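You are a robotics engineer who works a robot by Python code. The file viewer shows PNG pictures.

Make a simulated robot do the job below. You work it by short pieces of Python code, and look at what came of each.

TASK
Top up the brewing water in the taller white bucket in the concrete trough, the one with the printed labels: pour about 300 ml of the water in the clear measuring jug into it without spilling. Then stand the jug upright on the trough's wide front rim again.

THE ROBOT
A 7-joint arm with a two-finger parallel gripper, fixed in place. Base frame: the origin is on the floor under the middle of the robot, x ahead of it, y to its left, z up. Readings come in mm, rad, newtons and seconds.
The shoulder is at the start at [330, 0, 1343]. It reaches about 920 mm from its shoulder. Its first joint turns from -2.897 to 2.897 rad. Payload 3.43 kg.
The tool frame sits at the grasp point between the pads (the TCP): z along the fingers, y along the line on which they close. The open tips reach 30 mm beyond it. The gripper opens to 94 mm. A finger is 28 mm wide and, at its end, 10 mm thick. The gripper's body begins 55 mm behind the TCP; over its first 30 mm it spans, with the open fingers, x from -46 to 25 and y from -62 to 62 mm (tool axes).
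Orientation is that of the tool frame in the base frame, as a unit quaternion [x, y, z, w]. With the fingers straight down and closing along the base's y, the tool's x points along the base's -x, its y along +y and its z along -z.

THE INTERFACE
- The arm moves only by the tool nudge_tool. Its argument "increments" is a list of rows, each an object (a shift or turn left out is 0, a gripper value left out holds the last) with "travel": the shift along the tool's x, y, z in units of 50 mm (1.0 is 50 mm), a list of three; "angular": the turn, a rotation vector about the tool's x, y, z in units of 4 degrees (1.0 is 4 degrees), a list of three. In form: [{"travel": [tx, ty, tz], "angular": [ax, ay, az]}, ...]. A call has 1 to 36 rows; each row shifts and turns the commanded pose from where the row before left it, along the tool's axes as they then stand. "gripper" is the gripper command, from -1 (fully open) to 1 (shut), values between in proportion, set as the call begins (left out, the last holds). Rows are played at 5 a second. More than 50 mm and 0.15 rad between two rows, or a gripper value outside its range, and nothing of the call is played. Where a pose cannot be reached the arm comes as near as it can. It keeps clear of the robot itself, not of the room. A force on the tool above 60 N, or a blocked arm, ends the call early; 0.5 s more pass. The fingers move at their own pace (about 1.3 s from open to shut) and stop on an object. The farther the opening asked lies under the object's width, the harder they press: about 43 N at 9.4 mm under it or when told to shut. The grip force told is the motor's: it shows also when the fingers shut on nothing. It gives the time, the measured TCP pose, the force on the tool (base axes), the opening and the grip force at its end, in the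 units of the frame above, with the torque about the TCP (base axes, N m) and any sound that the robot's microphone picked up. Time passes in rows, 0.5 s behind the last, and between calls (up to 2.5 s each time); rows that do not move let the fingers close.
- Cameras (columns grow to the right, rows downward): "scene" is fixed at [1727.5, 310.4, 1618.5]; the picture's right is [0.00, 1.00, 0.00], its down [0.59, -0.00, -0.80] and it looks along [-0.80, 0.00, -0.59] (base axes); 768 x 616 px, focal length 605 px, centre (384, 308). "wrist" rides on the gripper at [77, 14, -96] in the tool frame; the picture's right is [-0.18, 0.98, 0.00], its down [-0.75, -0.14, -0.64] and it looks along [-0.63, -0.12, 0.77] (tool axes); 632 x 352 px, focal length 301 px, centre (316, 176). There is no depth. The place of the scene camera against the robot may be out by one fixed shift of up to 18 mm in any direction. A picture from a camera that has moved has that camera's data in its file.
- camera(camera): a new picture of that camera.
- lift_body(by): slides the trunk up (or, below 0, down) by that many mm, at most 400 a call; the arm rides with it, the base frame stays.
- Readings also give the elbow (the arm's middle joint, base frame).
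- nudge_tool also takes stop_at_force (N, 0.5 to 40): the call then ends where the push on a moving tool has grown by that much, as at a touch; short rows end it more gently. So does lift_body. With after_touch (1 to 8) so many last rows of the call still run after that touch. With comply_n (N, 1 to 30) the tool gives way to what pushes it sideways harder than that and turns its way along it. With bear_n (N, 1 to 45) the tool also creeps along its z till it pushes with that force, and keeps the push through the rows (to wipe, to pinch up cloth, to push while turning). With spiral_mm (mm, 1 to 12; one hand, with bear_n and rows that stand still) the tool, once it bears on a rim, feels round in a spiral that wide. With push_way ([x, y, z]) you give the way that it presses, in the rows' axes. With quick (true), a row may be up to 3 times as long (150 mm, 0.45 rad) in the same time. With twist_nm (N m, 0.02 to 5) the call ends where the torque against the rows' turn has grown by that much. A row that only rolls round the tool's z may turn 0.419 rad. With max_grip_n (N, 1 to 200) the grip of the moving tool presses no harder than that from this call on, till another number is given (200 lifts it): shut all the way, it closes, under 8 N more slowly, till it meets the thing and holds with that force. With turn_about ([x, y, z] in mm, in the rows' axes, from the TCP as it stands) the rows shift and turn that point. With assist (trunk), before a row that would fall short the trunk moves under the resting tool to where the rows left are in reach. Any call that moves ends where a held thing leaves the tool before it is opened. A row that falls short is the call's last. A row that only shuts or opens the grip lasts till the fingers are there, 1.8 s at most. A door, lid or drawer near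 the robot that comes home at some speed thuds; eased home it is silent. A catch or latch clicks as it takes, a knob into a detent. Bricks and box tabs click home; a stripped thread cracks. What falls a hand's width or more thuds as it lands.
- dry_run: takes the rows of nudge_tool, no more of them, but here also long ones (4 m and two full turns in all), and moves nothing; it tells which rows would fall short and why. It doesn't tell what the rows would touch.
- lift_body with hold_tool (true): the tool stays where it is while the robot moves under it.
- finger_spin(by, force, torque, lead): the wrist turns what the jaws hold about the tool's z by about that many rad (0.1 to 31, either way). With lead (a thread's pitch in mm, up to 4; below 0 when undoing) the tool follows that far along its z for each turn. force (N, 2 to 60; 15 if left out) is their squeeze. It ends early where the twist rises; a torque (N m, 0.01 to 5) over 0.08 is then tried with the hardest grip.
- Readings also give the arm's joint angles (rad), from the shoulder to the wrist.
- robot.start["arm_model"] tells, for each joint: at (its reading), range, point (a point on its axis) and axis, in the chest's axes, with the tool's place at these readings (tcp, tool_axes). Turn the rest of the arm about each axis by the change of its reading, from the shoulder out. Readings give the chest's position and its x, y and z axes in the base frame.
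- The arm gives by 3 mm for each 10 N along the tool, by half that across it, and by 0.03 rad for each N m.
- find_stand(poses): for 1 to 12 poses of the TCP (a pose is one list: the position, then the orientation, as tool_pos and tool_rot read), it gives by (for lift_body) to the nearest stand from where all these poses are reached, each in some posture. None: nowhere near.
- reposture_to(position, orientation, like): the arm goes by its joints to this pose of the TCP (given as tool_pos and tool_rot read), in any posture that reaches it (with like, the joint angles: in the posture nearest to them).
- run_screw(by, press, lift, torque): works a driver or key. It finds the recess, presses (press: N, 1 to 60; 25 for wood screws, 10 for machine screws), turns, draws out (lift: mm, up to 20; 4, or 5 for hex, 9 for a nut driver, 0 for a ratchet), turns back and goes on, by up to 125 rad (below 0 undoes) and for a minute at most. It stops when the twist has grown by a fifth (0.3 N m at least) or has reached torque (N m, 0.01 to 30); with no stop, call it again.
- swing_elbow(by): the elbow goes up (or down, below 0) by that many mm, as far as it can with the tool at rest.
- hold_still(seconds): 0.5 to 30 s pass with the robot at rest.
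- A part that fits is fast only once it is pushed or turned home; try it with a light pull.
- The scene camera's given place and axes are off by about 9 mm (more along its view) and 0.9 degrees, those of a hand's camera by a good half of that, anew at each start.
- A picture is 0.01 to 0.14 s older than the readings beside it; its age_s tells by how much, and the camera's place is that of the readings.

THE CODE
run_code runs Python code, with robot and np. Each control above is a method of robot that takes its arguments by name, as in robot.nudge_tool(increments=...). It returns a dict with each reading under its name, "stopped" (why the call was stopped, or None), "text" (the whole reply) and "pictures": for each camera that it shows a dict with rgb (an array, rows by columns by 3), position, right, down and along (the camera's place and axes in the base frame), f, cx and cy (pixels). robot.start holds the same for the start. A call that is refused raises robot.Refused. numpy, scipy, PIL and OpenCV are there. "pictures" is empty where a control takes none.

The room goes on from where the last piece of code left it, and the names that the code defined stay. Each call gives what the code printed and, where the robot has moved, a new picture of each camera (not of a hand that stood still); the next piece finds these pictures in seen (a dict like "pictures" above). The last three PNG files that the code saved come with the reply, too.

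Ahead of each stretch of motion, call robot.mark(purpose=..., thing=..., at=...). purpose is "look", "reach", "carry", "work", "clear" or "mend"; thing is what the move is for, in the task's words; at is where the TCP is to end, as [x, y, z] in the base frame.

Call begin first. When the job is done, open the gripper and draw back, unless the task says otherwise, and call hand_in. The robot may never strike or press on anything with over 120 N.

Request:
begin()

```text
The code runs in /workdir/runs/start0.
time: 0.0
tool_pos: [464.2, 288.1, 1288.3]
tool_rot: [-0.001, 1.0, 0.0, 0.0]
ft_force: [0.4, -0.1, 0.0]
torque: [0.02, 0.01, -0.01]
finger_gap: 93.9
finger_force: 0.0
joint angles: [-0.122, 1.628, -1.148, 2.128, -1.288, 1.894, -0.833]
elbow: [691.7, 78.9, 1380.7]
trunk travel left (down, up): [-538.0, 72.0]
chest position: [330.2, -0.7, 1341.9]
chest axes: [[1.0, 0.0, -0.0002], [0.0, 1.0, -0.0001], [0.0002, 0.0001, 1.0]]
at 0 s; pictures: scene, wrist
```

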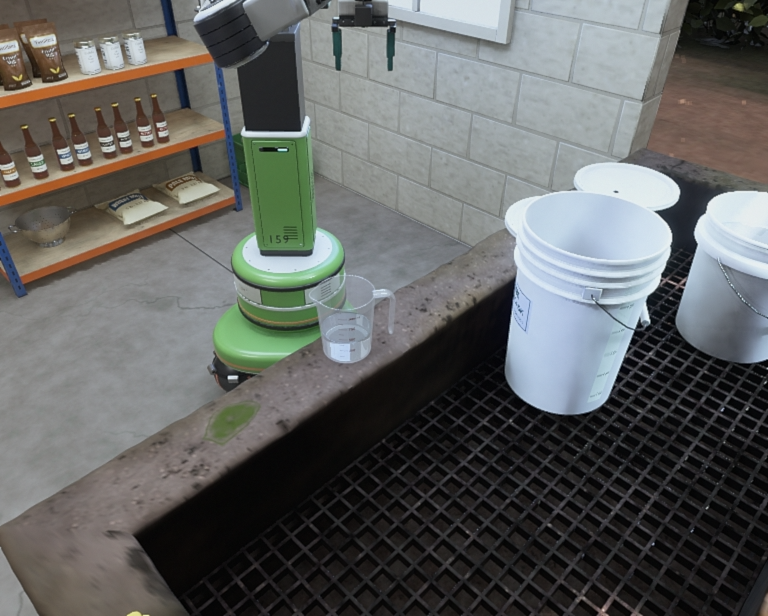

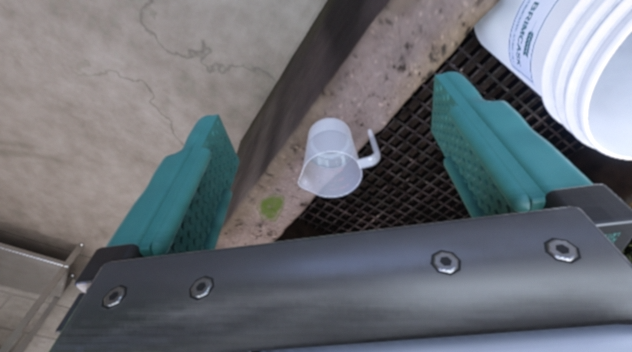

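```python
import numpy as np, cv2
from PIL import Image
S=robot.start
print({k:v for k,v in S.items() if k not in('pictures','text')})
for k,p in S['pictures'].items():
    print(k,{a:b for a,b in p.items() if a!='rgb'})
def crop(p,box,s,name):
    im=Image.fromarray(np.asarray(p['rgb']).astype(np.uint8)).crop(box)
    im=im.resize((im.width*s,im.height*s),Image.BICUBIC); im.save(name)
P0=S['pictures']
crop(P0['scene'],(290,255,420,385),7,'a.png')
crop(P0['wrist'],(280,100,400,220),7,'b.png')
crop(P0['scene'],(480,150,768,430),3,'c.png')
```

```text
{'stopped': None, 'time': 0.0, 'tool_pos': [464.2, 288.1, 1288.3], 'tool_rot': [-0.001, 1.0, 0.0, 0.0], 'ft_force': [0.4, -0.1, 0.0], 'torque': [0.02, 0.01, -0.01], 'finger_gap': 93.9, 'finger_force': 0.0, 'joint angles': [-0.122, 1.628, -1.148, 2.128, -1.288, 1.894, -0.833], 'elbow': [691.7, 78.9, 1380.7], 'trunk travel left (down, up)': [-538.0, 72.0], 'chest position': [330.2, -0.7, 1341.9], 'chest axes': [[1.0, 0.0, -0.0002], [0.0, 1.0, -0.0001], [0.0002, 0.0001, 1.0]], 'arm_model': {'at': [-0.12217, 1.62839, -1.14808, 2.12825, -1.28718, 1.89333, -0.83235], 'range': [[-2.86234, 2.86234], [-1.15192, 2.16421], [-2.56563, 2.56563], [0.03491, 2.56563], [-2.86234, 2.86234], [-2.00713, 2.00713], [-3.00197, 3.00197]], 'point': [[-0.3, -0.1, 100.3], [-0.2, -0.1, 0.3], [110.0, 13.4, 6.7], [362.3, 78.9, 37.1], [324.0, 174.5, 80.4], [133.4, 287.9, 151.3], [133.4, 287.9, 81.3]], 'axis': [[0.0002, 0.0001, -1.0], [0.1219, -0.9925, -0.0001], [0.9909, 0.1217, 0.0577], [-0.0022, -0.4137, 0.9104], [-0.6385, 0.7013, 0.3171], [-0.7395, -0.6731, -0.0003], [0.0002, 0.0003, -1.0]], 'slides': [False, False, False, False, False, False, False], 'tcp': [133.4, 288.0, -53.7], 'tool_axes': [[-1.0, -0.0001, -0.0002], [-0.0001, 1.0, 0.0003], [0.0002,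 0.0003, -1.0]]}}
scene {'position': array([1727.5,  310.4, 1618.5]), 'right': array([0.0049, 1.    , 0.    ]), 'down': array([ 0.5947, -0.0029, -0.8039]), 'along': array([-0.8039,  0.0039, -0.5947]), 'f': 604.6, 'cx': 384.0, 'cy': 308.0, 'age_s': 0.097}
wrist {'position': array([ 387.9,  301.1, 1385.9]), 'right': array([ 0.1831,  0.9831, -0.    ]), 'down': array([ 0.7525, -0.1401,  0.6435]), 'along': array([ 0.6326, -0.1178, -0.7655]), 'f': 301.1, 'cx': 316.0, 'cy': 176.0, 'age_s': 0.082}
at 0 s; pictures: a.png, b.png, c.png
```

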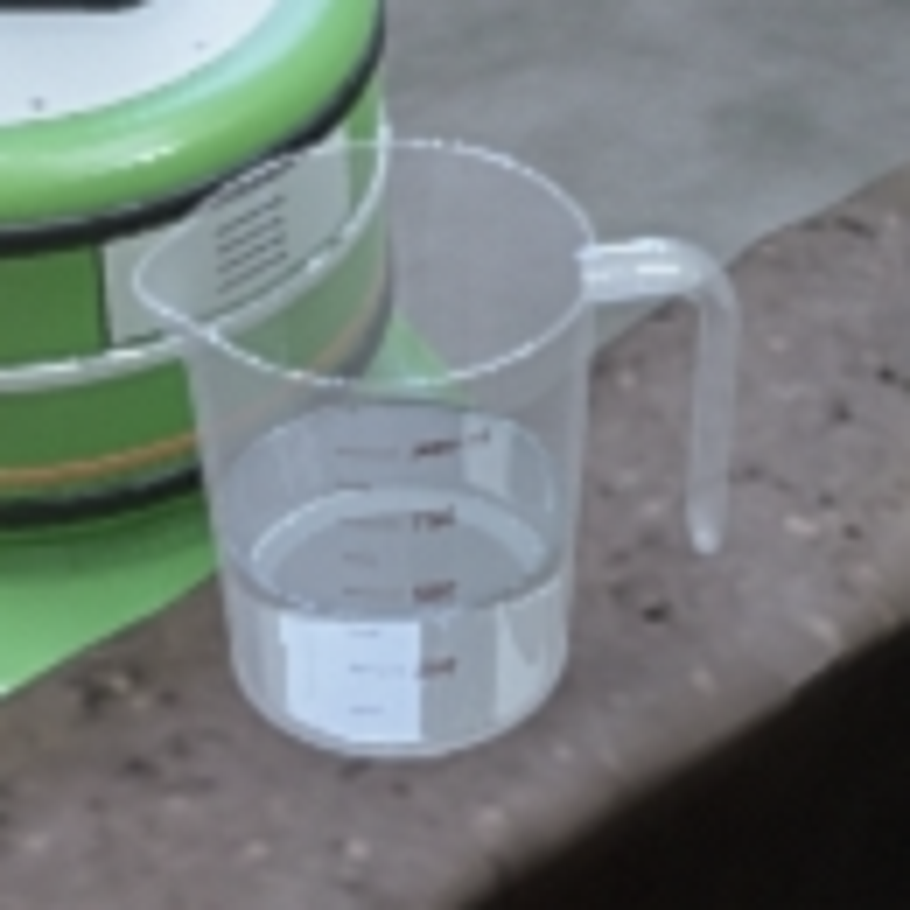

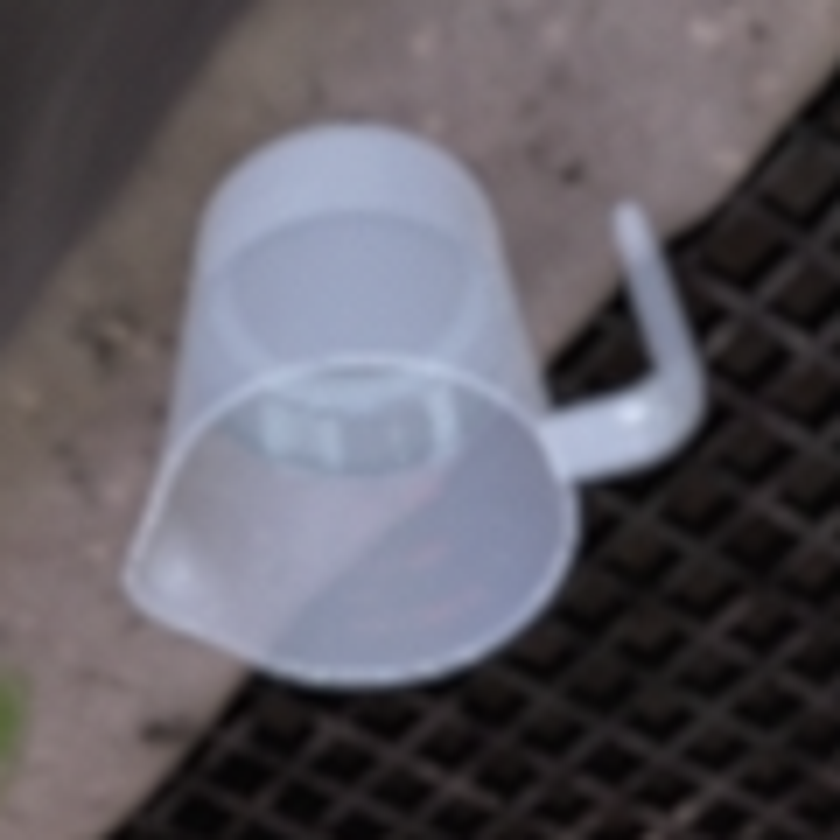

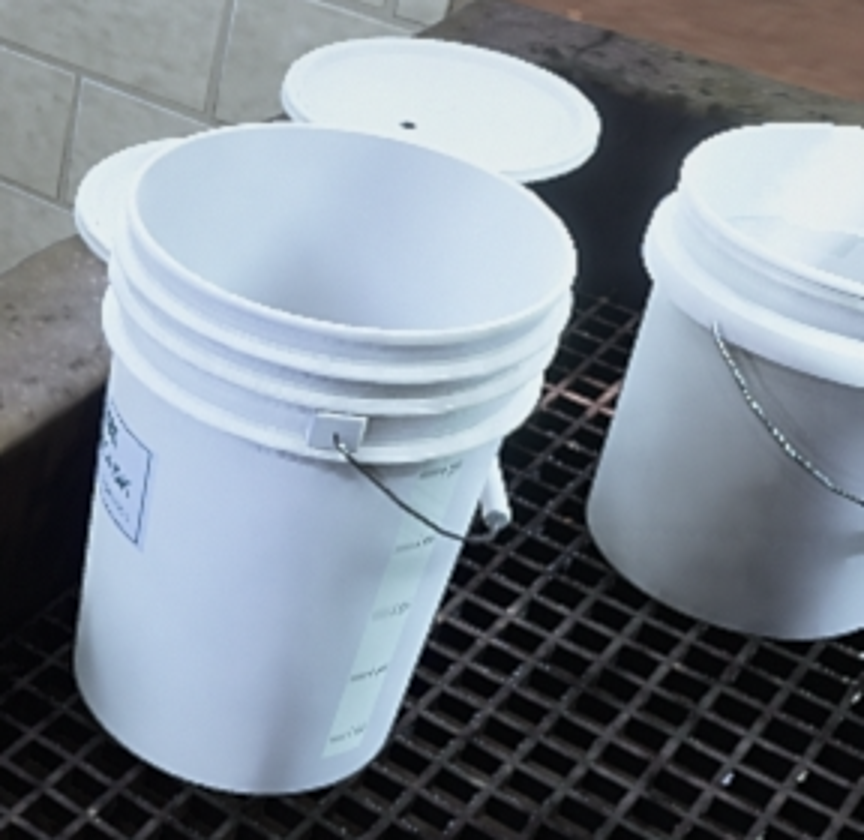

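```python
def ray(p,u,v):
    d=np.array(p['along'])+np.array(p['right'])*(u-p['cx'])/p['f']+np.array(p['down'])*(v-p['cy'])/p['f']
    return np.array(p['position'],float),d/np.linalg.norm(d)
def tri(*rs):
    A=np.zeros((3,3));b=np.zeros(3)
    for o,d in rs:
        M=np.eye(3)-np.outer(d,d);A+=M;b+=M@o
    x=np.linalg.solve(A,b)
    return x.round(1),[round(float(np.linalg.norm(np.cross(x-o,d))),1) for o,d in rs]
def proj(p,X):
    X=np.atleast_2d(X)-np.array(p['position'])
    z=X@np.array(p['along'])
    return np.stack([p['cx']+p['f']*(X@np.array(p['right']))/z,p['cy']+p['f']*(X@np.array(p['down']))/z],-1)
def onz(p,u,v,z):
    o,d=ray(p,u,v);return (o+d*(z-o[2])/d[2]).round(1)
sc,wr=P0['scene'],P0['wrist']
def s7(x,y):return ray(sc,290+x/7-.5,255+y/7-.5)
def w7(x,y):return ray(wr,280+x/7-.5,100+y/7-.5)
print('spout',tri(s7(135,283),w7(125,580)))
print('htip',tri(s7(706,548),w7(627,205)))
print('hroot',tri(s7(588,272),w7(556,447)))
print('spot',tri(s7(655,612),w7(572,173)))
print('spot2',tri(s7(110,695),w7(103,342)))
print('green',tri(ray(sc,232,421),ray(wr,271.5,207)))
print('finger tips', proj(sc,[[464.2,288.1-52,1258.3],[464.2,288.1+52,1258.3]]))
crop(sc,(310,0,420,90),8,'a.png')
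crop(wr,(432,0,632,200),5,'b.png')
crop(sc,(0,0,768,616),2,'c.png')
```

```text
spout (array([769. , 180.8, 938.7]), [12.0, 12.0])
htip (array([741.5, 339.8, 825.6]), [11.4, 11.4])
hroot (array([748.3, 305.8, 930.6]), [11.5, 11.5])
spot (array([742.2, 325.1, 801.1]), [11.9, 11.9])
spot2 (array([781. , 163.9, 799. ]), [11.6, 11.6])
green (array([967.3,  52. , 797.1]), [14.3, 14.3])
finger tips [[344.41900759  81.05555929]
 [395.55713206  80.98213937]]
at 0 s; pictures: a.png, b.png, c.png
```

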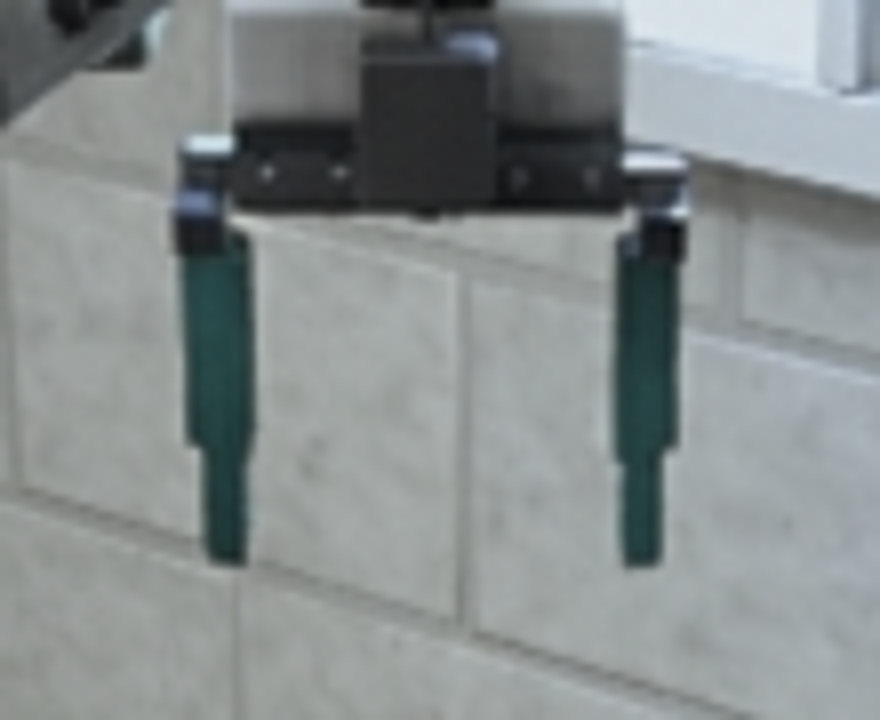

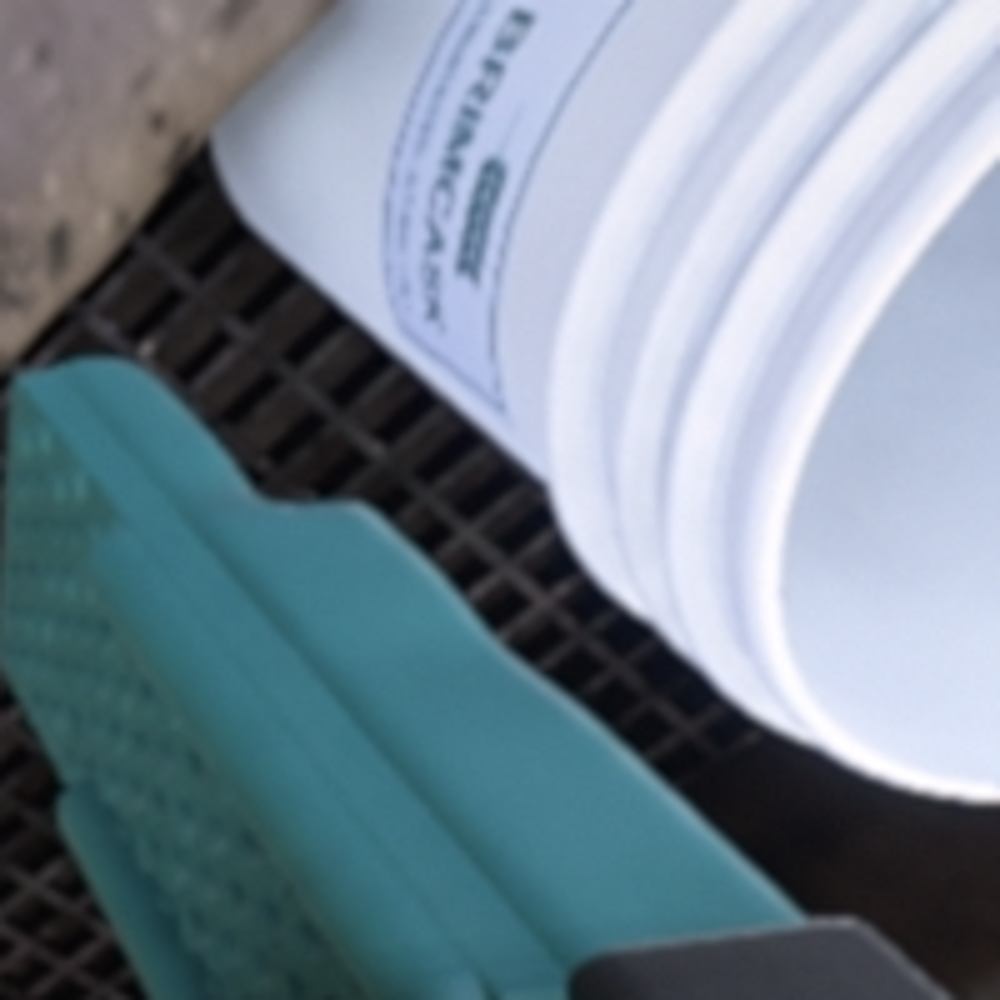

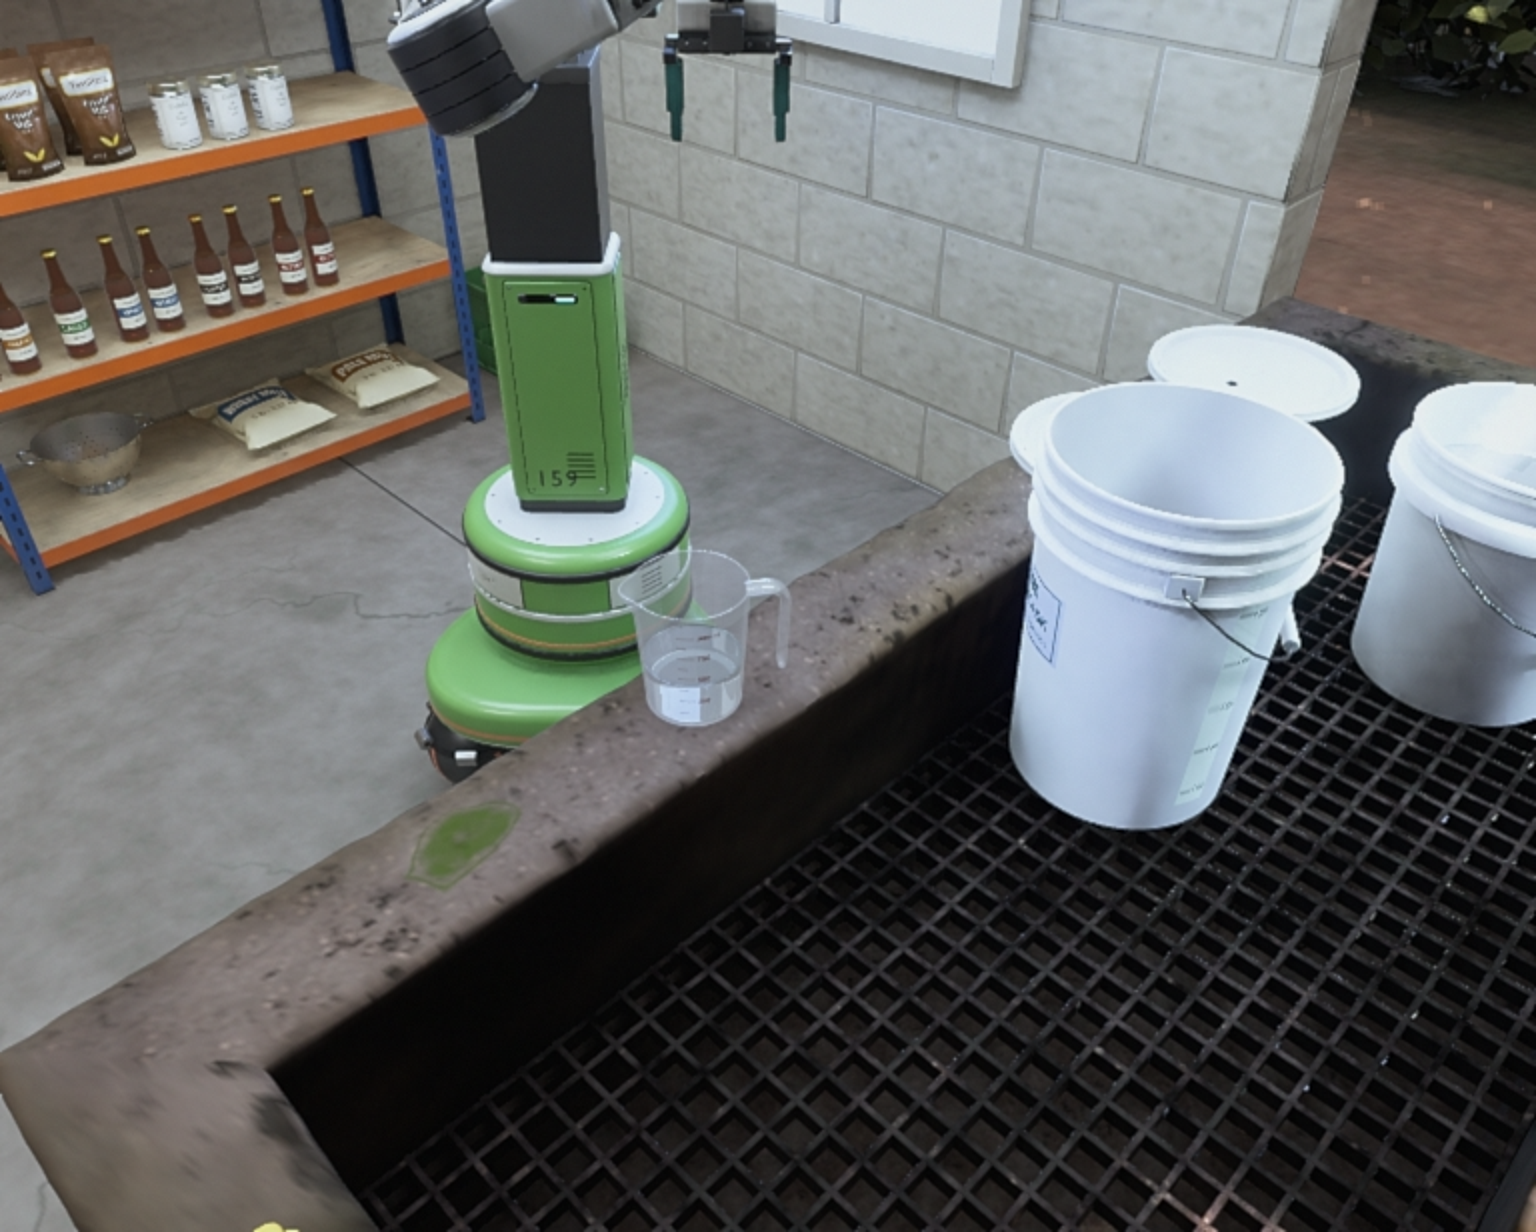

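```python
from scipy.optimize import least_squares
from scipy.spatial.transform import Rotation as Rot
def corr(p,c,Rt=None):
    # c: dpos(3), rotvec(3) in the camera's own axes
    R=np.stack([p['right'],p['down'],p['along']],1)
    U,_,Vt=np.linalg.svd(R);R=U@Vt
    R2=R@Rot.from_rotvec(c[3:6]).as_matrix()
    q=dict(p);q['position']=np.array(p['position'])+R@c[:3]
    q['right'],q['down'],q['along']=R2.T
    return q
def S7(x,y):return (290+x/7-.5,255+y/7-.5)
def W7(x,y):return (280+x/7-.5,100+y/7-.5)
pts={'spout':(S7(135,283),W7(125,580)),'htip':(S7(706,548),W7(627,205)),'hroot':(S7(588,272),W7(556,447)),
 'spot':(S7(655,612),W7(572,173)),'spot2':(S7(110,695),W7(103,342)),'green':((231.5,421.5),(271.3,207)),
 'labelTR':((480+151/3-.5,150+451/3-.5),(432+503/5-.5,410/5-.5)),'labelBR':((480+139/3-.5,150+545/3-.5),(432+398/5-.5,328/5-.5))}
names=list(pts)
known=[(np.array([464.2+8,288.1-52,1258.3]),(337.8,70.2)),(np.array([464.2+8,288.1+52,1258.3]),(389.8,70.4))]
def res(x):
    cs,cw=x[:6],x[6:12];X=x[12:].reshape(-1,3)
    a,b=corr(sc,cs),corr(wr,cw);r=[]
    for n,Xi in zip(names,X):
        r+=list((proj(a,Xi)[0]-pts[n][0])/0.7)+list((proj(b,Xi)[0]-pts[n][1])/0.7)
    for Xi,uv in known:r+=list((proj(a,Xi)[0]-uv)/0.8)
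    r+=list(cs[:3]/10)+list(cs[3:]/0.01)+list(cw[:3]/3)+list(cw[3:]/0.006)
    r+=[(X[3,2]-X[4,2])/2,(X[5,2]-X[4,2])/2]
    return np.array(r)
x0=np.concatenate([np.zeros(12)]+[tri(ray(sc,*pts[n][0]),ray(wr,*pts[n][1]))[0] for n in names])
o=least_squares(res,x0,x_scale='jac')
np.set_printoptions(precision=3,suppress=True,linewidth=150)
cs,cw=o.x[:6],o.x[6:12]
print(cs,cw,o.cost)
for n,X in zip(names,o.x[12:].reshape(-1,3)):print(n,X.round(1))
A,B=corr(sc,cs),corr(wr,cw)
def fitcirc(obs,c0):
    def r(c):
        out=[]
        for p,uvs in obs:
            for u,v in uvs:
                o_,d=ray(p,u,v);X=o_+d*(c[2]-o_[2])/d[2]
                out.append(np.hypot(*(X[:2]-c[:2]))-c[3])
        return out
    q=least_squares(r,c0);return q.x.round(1),np.abs(q.fun).max().round(1)
C3=lambda x,y:(480+x/3-.5,150+y/3-.5)
W5=lambda x,y:(432+x/5-.5,y/5-.5)
print('bucket inner rim',fitcirc([(A,[C3(*a) for a in[(136,205),(160,160),(270,129),(400,143),(500,182),(568,260),(530,308),(420,331),(300,319),(200,276)]]),(B,[W5(*a) for a in[(995,162),(900,275),(820,420),(780,590),(810,700),(900,770),(990,787)]])],[780,690,1000,140]))
print('jug rim',fitcirc([(A,[S7(*a) for a in[(420,143),(510,165),(580,225),(560,325),(480,372),(380,384),(290,372),(320,153)]]),(B,[W7(*a) for a in[(370,357),(480,380),(560,460),(575,540),(520,630),(420,678),(330,683),(260,380)]])],[760,245,940,57]))
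print('jug base',fitcirc([(A,[S7(*a) for a in[(236,680),(280,727),(390,757),(490,738),(555,685)]]),(B,[W7(*a) for a in[(210,205),(260,150),(350,123),(430,145),(485,200)]])],[760,245,800,50]))
print('water',fitcirc([(A,[S7(*a) for a in[(228,555),(280,600),(390,617),(490,607),(560,570),(390,398),(500,420),(270,435)]]),(B,[W7(*a) for a in[(230,258),(290,220),(360,210),(440,230),(350,474)]])],[760,245,850,52]))
```

```text
[ 6.54   6.105  0.575 -0.012  0.008 -0.007] [-2.487 -0.684  2.155  0.001 -0.006 -0.001] 5.0841456779342575
spout [778.2 183.9 921.9]
htip [751.8 345.6 805.5]
hroot [759.5 310.8 912.8]
spot [752.1 330.7 780.3]
spot2 [789.6 167.3 779.9]
green [976.4  52.9 779.9]
labelTR [682.6 646.9 842.1]
labelBR [684.2 650.8 755.7]
bucket inner rim (array([622.2, 771.3, 996.5, 142.1]), np.float64(2.6))
jug rim (array([770.5, 254.5, 924.7,  58.8]), np.float64(3.1))
jug base (array([769.6, 253.8, 782.6,  50.3]), np.float64(0.6))
water (array([770.2, 254.8, 835.4,  51.8]), np.float64(3.3))
at 0 s; pictures: none, as the robot has not moved
```

```python
from scipy.spatial.transform import Slerp
Z=np.array([0,0,1.])
def toolR(az,pitch):
    az,pitch=np.radians(az),np.radians(pitch)
    a=np.array([np.cos(az),np.sin(az),0]);z=np.cos(pitch)*a-np.sin(pitch)*Z
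    y=np.cross(Z,a);return Rot.from_matrix(np.stack([np.cross(y,z),y,z],1))
def pose(r):return np.array(r['tool_pos'],float),Rot.from_quat(r['tool_rot'])
def rows_from(p,R,poses):
    rows=[]
    for q,Q in poses:
        t=R.inv().apply(q-p)/50;w=np.degrees((R.inv()*Q).as_rotvec())/4
        rows.append({'travel':[float(v) for v in t],'angular':[float(v) for v in w]});p,R=q,Q
    return rows
def ease(n):
    s=np.arange(1,n+1)/n;return .5-.5*np.cos(np.pi*s)
def line(p,R,q,Q,n):
    sl=Slerp([0,1],Rot.concatenate([R,Q]));return [(p+(q-p)*s,sl(s)) for s in ease(n)]
def brief(r):
    print({k:v for k,v in r.items() if k not in('pictures','text','chest axes')})
AM=S['arm_model']
def fk(q,chest=(330.2,-0.7,1341.9)):
    R=np.eye(3);t=np.zeros(3);out=[]
    for i in range(7):
        ax=np.array(AM['axis'][i]);pt=np.array(AM['point'][i])
        out.append(R@pt+t+chest)
        Ri=Rot.from_rotvec(ax/np.linalg.norm(ax)*(q[i]-AM['at'][i])).as_matrix()
        t=t+R@(pt-Ri@pt);R=R@Ri
    return R@np.array(AM['tcp'])+t+chest,R@np.array(AM['tool_axes']).T,np.array(out)
p0,R0=pose(S)
Rg=toolR(9.3,30);H=np.array([751.5,346,860.])
G=H-8*Rg.apply([0,0,1]);PRE=G-95*Rg.apply([0,0,1])
print(G,PRE,Rg.as_quat())
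path=line(p0,R0,PRE,Rg,18)+line(PRE,Rg,G,Rg,6)
d=robot.dry_run(increments=rows_from(p0,R0,path));print(d['text'])
# pour poses
LIP=np.array([778.2,183.9,922.]);lip_t=Rg.inv().apply(LIP-G)
def pour_pose(lip,az,tilt):
    a=np.array([np.cos(np.radians(az)),np.sin(np.radians(az)),0])
    R=Rot.from_rotvec(a*np.radians(tilt))*toolR(az,30)
    return np.array(lip)-R.apply(lip_t),R
for az in (45,60,75,90):
    ps=[(PRE,Rg),(G,Rg),(G+[0,0,300],Rg),pour_pose([622,771,1190],az,0),pour_pose([622,771,1130],az,45),pour_pose([622,771,1070],az,80)]
    d=robot.dry_run(increments=rows_from(p0,R0,ps));print(az,[q[0].round() for q in ps[3:]],d['text'])
```

```text
[744.663 344.88  864.   ] [663.472 331.585 911.5  ] [-0.07   0.863  0.041  0.498]
every row is in reach
45 [array([ 501.,  882., 1132.]), array([ 506.,  877., 1205.]), array([ 556.,  827., 1222.])] would fall short: row 4, 5, 6 (row 4: the arm would meet the robot's body; short by 344.0 mm and 0.367 rad; another posture of the arm reaches the last pose; with assist the robot looks for a place from which the rows are in reach)
60 [array([ 476.,  847., 1132.]), array([ 482.,  843., 1205.]), array([ 544.,  808., 1222.])] would fall short: row 4 (row 4: the arm would meet the robot's body; short by 286.0 mm and 0.436 rad; another posture of the arm reaches the last pose; with assist the robot looks for a place from which the rows are in reach)
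75 [array([ 461.,  807., 1132.]), array([ 468.,  805., 1205.]), array([ 537.,  786., 1222.])] would fall short: row 4 (row 4: the arm would meet the robot's body; short by 218.0 mm and 0.454 rad; another posture of the arm reaches the last pose; with assist the robot looks for a place from which the rows are in reach)
90 [array([ 458.,  764., 1132.]), array([ 465.,  764., 1205.]), array([ 536.,  764., 1222.])] would fall short: row 4, 6 (row 4: the arm would meet the robot's body; short by 138.0 mm and 0.384 rad; another posture of the arm reaches the last pose; with assist the robot looks for a place from which the rows are in reach)
at 0 s; pictures: scene, wrist
```

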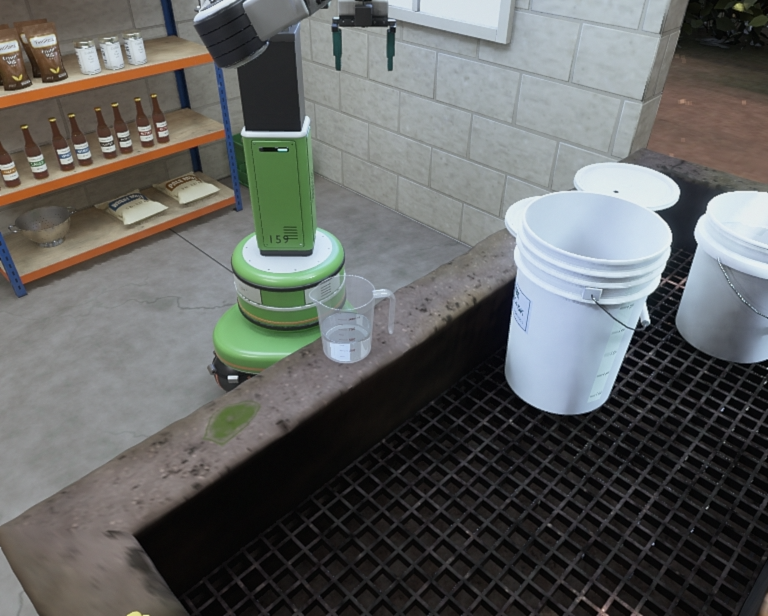

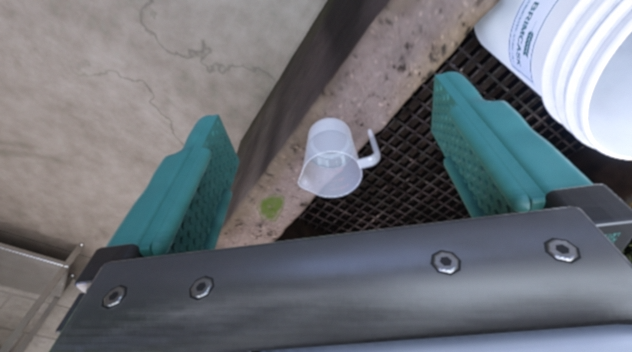

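```python
SH=np.array([330.,0])
def arc(p,R,q,Q,ss):
    sl=Slerp([0,1],Rot.concatenate([R,Q]));out=[]
    a0,a1=[np.arctan2(*(v[:2]-SH)[::-1]) for v in(p,q)];r0,r1=[np.linalg.norm(v[:2]-SH) for v in (p,q)]
    for s in ss:
        a=a0+(a1-a0)*s;r=r0+(r1-r0)*s
        out.append((np.array([SH[0]+r*np.cos(a),SH[1]+r*np.sin(a),p[2]+(q[2]-p[2])*s]),sl(s)))
    return out
for up in (100,200,280):
  for az in (50,65,80):
    e=pour_pose([622,771,1190],az,0)
    ps=[(PRE,Rg),(G,Rg),(G+[0,0,up],Rg)]+arc(G+[0,0,up],Rg,*e,np.arange(1,11)/10)+[pour_pose([622,771,1130],az,45),pour_pose([622,771,1070],az,80)]
    d=robot.dry_run(increments=rows_from(p0,R0,ps));print(up,az,d['text'])
print(d.keys())
print(fk(S['joint angles']))
```

```text
100 50 would fall short: row 12, 13, 14 (row 12: the arm would meet the robot's body; short by 33.0 mm and 0.035 rad; another posture of the arm reaches the last pose; with assist the robot looks for a place from which the rows are in reach)
100 65 every row is in reach
100 80 every row is in reach
200 50 would fall short: row 12, 13, 14 (row 12: the arm would meet the robot's body; short by 32.0 mm and 0.035 rad; another posture of the arm reaches the last pose; with assist the robot looks for a place from which the rows are in reach)
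200 65 every row is in reach
200 80 every row is in reach
280 50 would fall short: row 9, 12, 13, 14 (row 9: the arm would meet the robot's body; short by 51.0 mm and 0.052 rad; another posture of the arm reaches the last pose; with assist the robot looks for a place from which the rows are in reach)
280 65 would fall short: row 9 (row 9: the arm would meet the robot's body; short by 9.0 mm and 0.017 rad; another posture of the arm reaches the last pose; with assist the robot looks for a place from which the rows are in reach)
280 80 would fall short: row 10 (row 10: the arm would meet the robot's body; short by 17.0 mm and 0.035 rad; another posture of the arm reaches the last pose; with assist the robot looks for a place from which the rows are in reach)
dict_keys(['stopped', 'text', 'would fall short', 'pictures'])
(array([ 463.863,  287.35 , 1288.13 ]), array([[-1.   , -0.   ,  0.001],
       [-0.   ,  1.   ,  0.   ],
       [-0.001,  0.   , -1.   ]]), array([[ 329.9  ,   -0.8  , 1442.2  ],
       [ 330.   ,   -0.8  , 1342.2  ],
       [ 440.205,   12.682, 1348.557],
       [ 692.528,   78.139, 1378.859],
       [ 654.287,  173.753, 1422.181],
       [ 463.756,  287.238, 1493.13 ],
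       [ 463.792,  287.242, 1423.13 ]]))
at 0 s; pictures: scene, wrist
```

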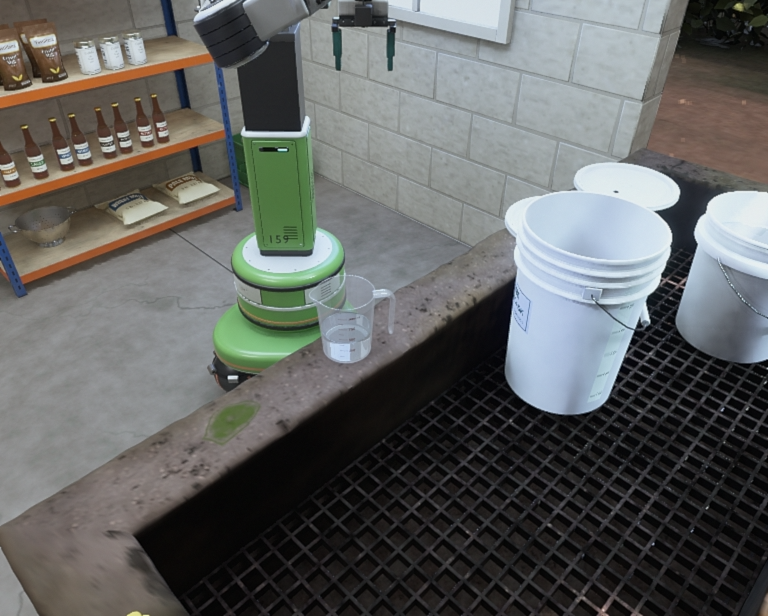

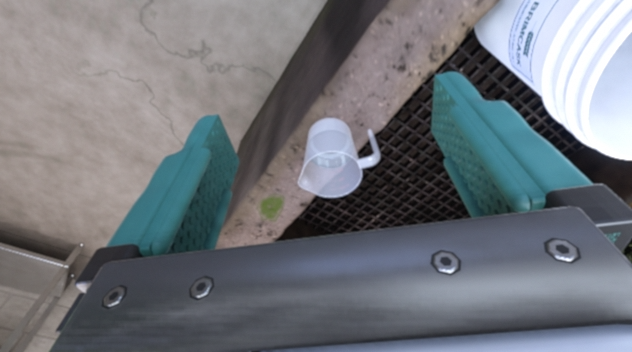

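```python
RG=np.array(AM['range'])
def ik_step(q,p,R,chest=(330.2,-0.7,1341.9)):
    q=np.array(q,float)
    def err(q):
        a,M,_=fk(q,chest);return np.r_[(p-a)/300,(R*Rot.from_matrix(M).inv()).as_rotvec()]
    for _ in range(30):
        e=err(q)
        if np.linalg.norm(e)<1e-4:break
        J=np.stack([(e-err(q+1e-5*np.eye(7)[i]))/1e-5 for i in range(7)],1)
        q=np.clip(q+J.T@np.linalg.solve(J@J.T+1e-4*np.eye(6),e),RG[:,0],RG[:,1])
    return q,np.linalg.norm(err(q))
def sim(q,poses,every=2):
    for i,(p,R) in enumerate(poses):
        q,e=ik_step(q,p,R)
        if i%every==every-1:
            J=fk(q)[2];print(i,p.round(),q.round(2),'el',J[3].round(),'wr',J[5].round(),round(e,3))
    return q
q=sim(S['joint angles'],path,3)
e=pour_pose([622,771,1190],72,0)
q=sim(q,line(G,Rg,G+[0,0,200],Rg,4)+arc(G+[0,0,200],Rg,*e,np.arange(1,11)/10)+[pour_pose([622,771,1190-1.5*t],72,t) for t in range(10,90,10)])
```

```text
2 [ 478.  291. 1263.] [-0.11  1.61 -1.2   2.15 -1.39  1.89 -0.87] el [ 694.   74. 1371.] wr [ 463.  290. 1468.] 0.0
5 [ 514.  299. 1194.] [-0.08  1.58 -1.38  2.2  -1.67  1.87 -0.94] el [ 697.   66. 1352.] wr [ 461.  294. 1392.] 0.0
8 [ 564.  310. 1100.] [-0.09  1.53 -1.66  2.21 -2.09  1.81 -0.96] el [ 696.   68. 1325.] wr [ 462.  298. 1277.] 0.0
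11 [ 614.  321. 1006.] [-0.15  1.47 -1.96  2.1  -2.5   1.77 -0.91] el [ 688.   90. 1289.] wr [ 470.  300. 1151.] 0.0
14 [650. 329. 937.] [-0.23  1.38 -2.15  1.93 -2.77  1.74 -0.86] el [ 673.  112. 1250.] wr [ 482.  302. 1051.] 0.0
17 [663. 332. 912.] [-0.26  1.33 -2.21  1.84 -2.86  1.73 -0.83] el [ 665.  120. 1233.] wr [ 488.  303. 1014.] 0.0
20 [704. 338. 888.] [-0.26  1.33 -2.24  1.7  -2.86  1.59 -0.84] el [ 665.  120. 1232.] wr [529. 310. 990.] 0.0
23 [745. 345. 864.] [-0.28  1.32 -2.28  1.54 -2.86  1.44 -0.84] el [ 661.  125. 1226.] wr [569. 316. 967.] 0.0
1 [745. 345. 964.] [-0.22  1.52 -2.2   1.78 -2.73  1.53 -0.89] el [ 684.  109. 1303.] wr [ 569.  316. 1067.] 0.0
3 [ 745.  345. 1064.] [-0.16  1.72 -2.08  1.93 -2.57  1.56 -0.96] el [ 690.   89. 1379.] wr [ 569.  316. 1167.] 0.0
5 [ 730.  443. 1078.] [-0.29  1.72 -2.04  1.79 -2.58  1.39 -1.11] el [ 675.  135. 1382.] wr [ 565.  377. 1180.] 0.0
7 [ 694.  543. 1091.] [-0.43  1.71 -2.    1.62 -2.58  1.21 -1.27] el [ 651.  185. 1379.] wr [ 548.  443. 1194.] 0.0
9 [ 638.  641. 1105.] [-0.61  1.69 -1.96  1.41 -2.54  1.02 -1.45] el [ 614.  238. 1372.] wr [ 517.  511. 1207.] 0.0
11 [ 561.  733. 1118.] [-0.81  1.65 -1.92  1.14 -2.45  0.82 -1.67] el [ 561.  292. 1360.] wr [ 471.  580. 1221.] 0.0
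13 [ 464.  815. 1132.] [-1.06  1.59 -1.87  0.76 -2.24  0.6  -2.04] el [ 481.  340. 1339.] wr [ 409.  646. 1235.] 0.0
15 [ 454.  818. 1162.] [-0.97  1.57 -1.75  0.81 -2.1   0.47 -1.99] el [ 510.  326. 1335.] wr [ 433.  638. 1258.] 0.0
17 [ 465.  815. 1191.] [-0.87  1.51 -1.63  0.84 -1.86  0.32 -2.07] el [ 541.  306. 1316.] wr [ 473.  625. 1270.] 0.0
19 [ 494.  805. 1213.] [-0.78  1.33 -1.4   0.84 -1.41  0.24 -2.5 ] el [ 560.  281. 1260.] wr [ 524.  609. 1264.] 0.0
21 [ 538.  791. 1222.] [-0.8   1.1  -1.03  0.82 -1.09  0.32 -2.91] el [ 544.  265. 1193.] wr [ 580.  591. 1239.] 0.0
at 0 s; pictures: none, as the robot has not moved
```

```python
for az in (60,66,72,78,84,90):
  for lipxy in ([622,771],[640,745]):
    e=pour_pose(lipxy+[1190],az,0)
    ps=[(PRE,Rg),(G,Rg),(G+[0,0,170],Rg)]+arc(G+[0,0,170],Rg,*e,np.arange(1,11)/10)+[pour_pose(lipxy+[1190-1.5*t],az,t) for t in range(5,95,5)]
    d=robot.dry_run(increments=rows_from(p0,R0,ps));print(az,lipxy,d['text'][:200])
r=robot.hold_still(seconds=2);brief(r);F0=np.array(r['ft_force'])
```

```text
60 [622, 771] would fall short: row 13 (row 13: the arm would meet the robot's body; short by 11.0 mm and 0.017 rad; another posture of the arm reaches the last pose; with assist the robot looks for a place from wh
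60 [640, 745] every row is in reach
66 [622, 771] every row is in reach
66 [640, 745] every row is in reach
72 [622, 771] every row is in reach
72 [640, 745] every row is in reach
78 [622, 771] every row is in reach
78 [640, 745] every row is in reach
84 [622, 771] would fall short: row 29, 30, 31 (row 29: joint 7 at its end (1 is at the shoulder); short by 11.0 mm and 0.07 rad; another posture of the arm reaches the last pose; with assist the robot looks for a 
84 [640, 745] every row is in reach
90 [622, 771] would fall short: row 11, 24, 25, 26, 27, 28, 29, 30, 31 (row 11: the arm would meet the robot's body; short by 9.0 mm and 0.017 rad; another posture of the arm reaches the last pose; with assist the 
90 [640, 745] would fall short: row 12, 26, 27, 28, 29, 30, 31 (row 12: the arm would meet the robot's body; short by 44.0 mm and 0.122 rad; another posture of the arm reaches the last pose; with assist the robot l
{'stopped': None, 'time': 2.0, 'tool_pos': [464.2, 288.1, 1288.3], 'tool_rot': [-0.001, 1.0, 0.0, 0.0], 'ft_force': [-0.8, -0.1, 0.0], 'mean force': [-0.15, -0.08, 0.02], 'torque': [0.04, -0.02, 0.02], 'finger_gap': 93.9, 'finger_force': 0.1, 'joint angles': [-0.122, 1.628, -1.148, 2.128, -1.288, 1.894, -0.833], 'elbow': [691.7, 78.9, 1380.7], 'trunk travel left (down, up)': [-538.0, 72.0], 'chest position': [330.1, -0.7, 1341.9]}
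at 2 s; pictures: scene, wrist
```

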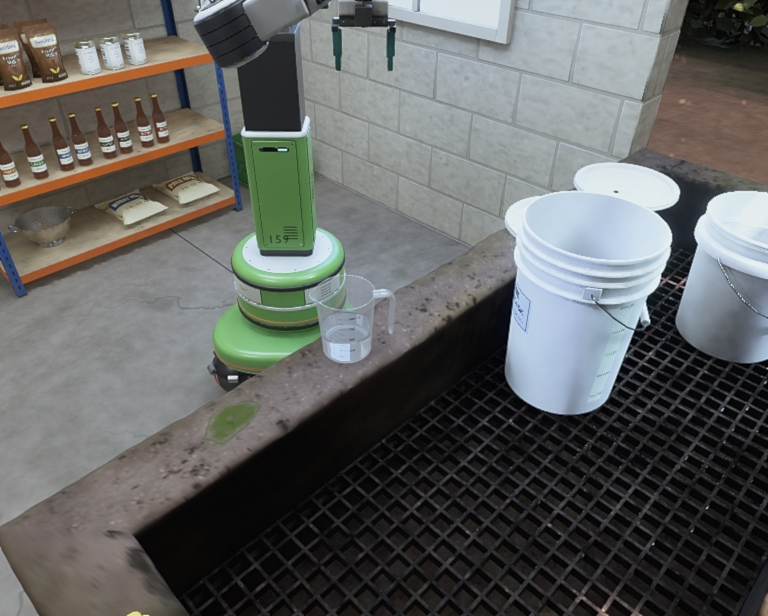

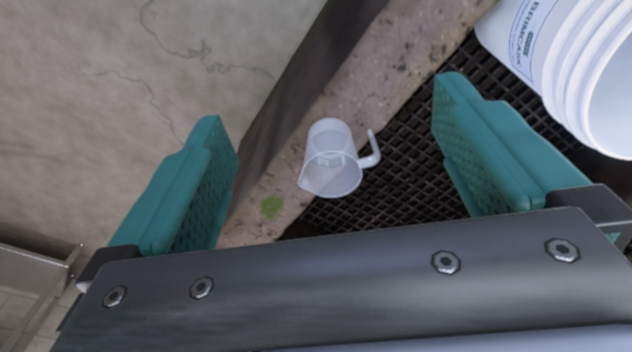

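```python
def gval(gap):return 1-2*gap/94
robot.mark(purpose='reach',thing='handle of the clear measuring jug',at=[float(v) for v in G])
r=robot.nudge_tool(increments=rows_from(p0,R0,line(p0,R0,PRE,Rg,18)),gripper=gval(28));brief(r)
p,R=pose(r);print(p-PRE,np.degrees((R*Rg.inv()).as_rotvec()))
r1=r
```

```text
{'stopped': None, 'time': 6.0, 'tool_pos': [661.2, 332.4, 911.8], 'tool_rot': [-0.069, 0.863, 0.038, 0.498], 'ft_force': [-0.1, -0.8, 0.1], 'torque': [0.0, -0.02, 0.0], 'finger_gap': 28.2, 'finger_force': 0.0, 'joint angles': [-0.372, 1.442, -2.304, 1.834, -2.714, 1.688, -0.688], 'elbow': [659.6, 155.6, 1260.9], "joints allow a turn about the tool's z of": [3.84, -2.618], 'trunk travel left (down, up)': [-538.0, 72.0], 'chest position': [330.0, -0.8, 1334.6]}
[-2.272  0.815  0.3  ] [-0.184  0.01  -0.261]
at 6 s; pictures: scene, wrist
```

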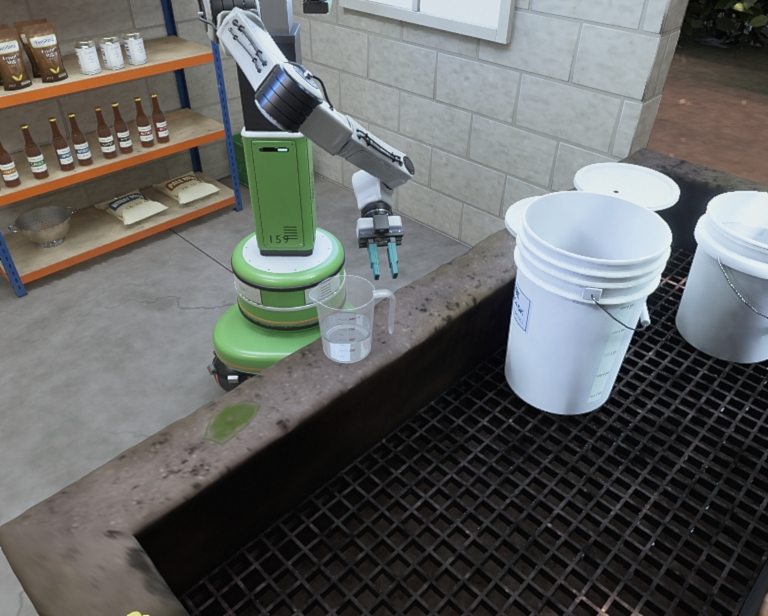

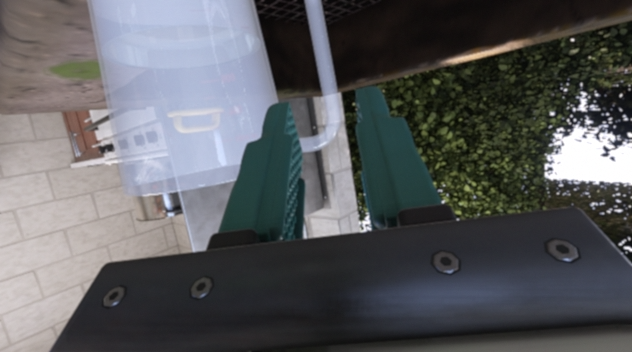

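```python
P1=dict(seen)
def overlay(p,curves,box,s,name):
    im=np.asarray(p['rgb']).astype(np.uint8)[box[1]:box[3],box[0]:box[2]]
    im=cv2.resize(im,None,fx=s,fy=s,interpolation=cv2.INTER_CUBIC).copy()
    for c in curves:
        for u,v in proj(p,c):
            if np.isfinite(u) and abs(u)<5e3 and abs(v)<5e3: cv2.circle(im,(int((u+.5-box[0])*s),int((v+.5-box[1])*s)),2,(255,0,0),-1)
    Image.fromarray(im).save(name)
def circ(c,r,n=48):
    t=np.linspace(0,2*np.pi,n,endpoint=False);return np.array(c)+r*np.stack([np.cos(t),np.sin(t),0*t],1)
hl=np.array([[751.8,345.6,z] for z in range(805,900,8)])
tips=np.array([p+R.apply([x,y,30]) for x in(-14,0,14) for y in(-24,-14,14,24)])
cur=[circ([770.5,254.5,924.7],58.8),circ([770.2,254.8,835.4],51.8),hl,tips]
overlay(corr(P1['wrist'],cw),cur,(60,0,460,240),3,'a.png')
overlay(corr(P1['scene'],cs),cur,(300,200,420,370),6,'b.png')
crop(P1['wrist'],(240,0,420,180),6,'c.png')
```

```text
at 6 s; pictures: a.png, b.png, c.png
```

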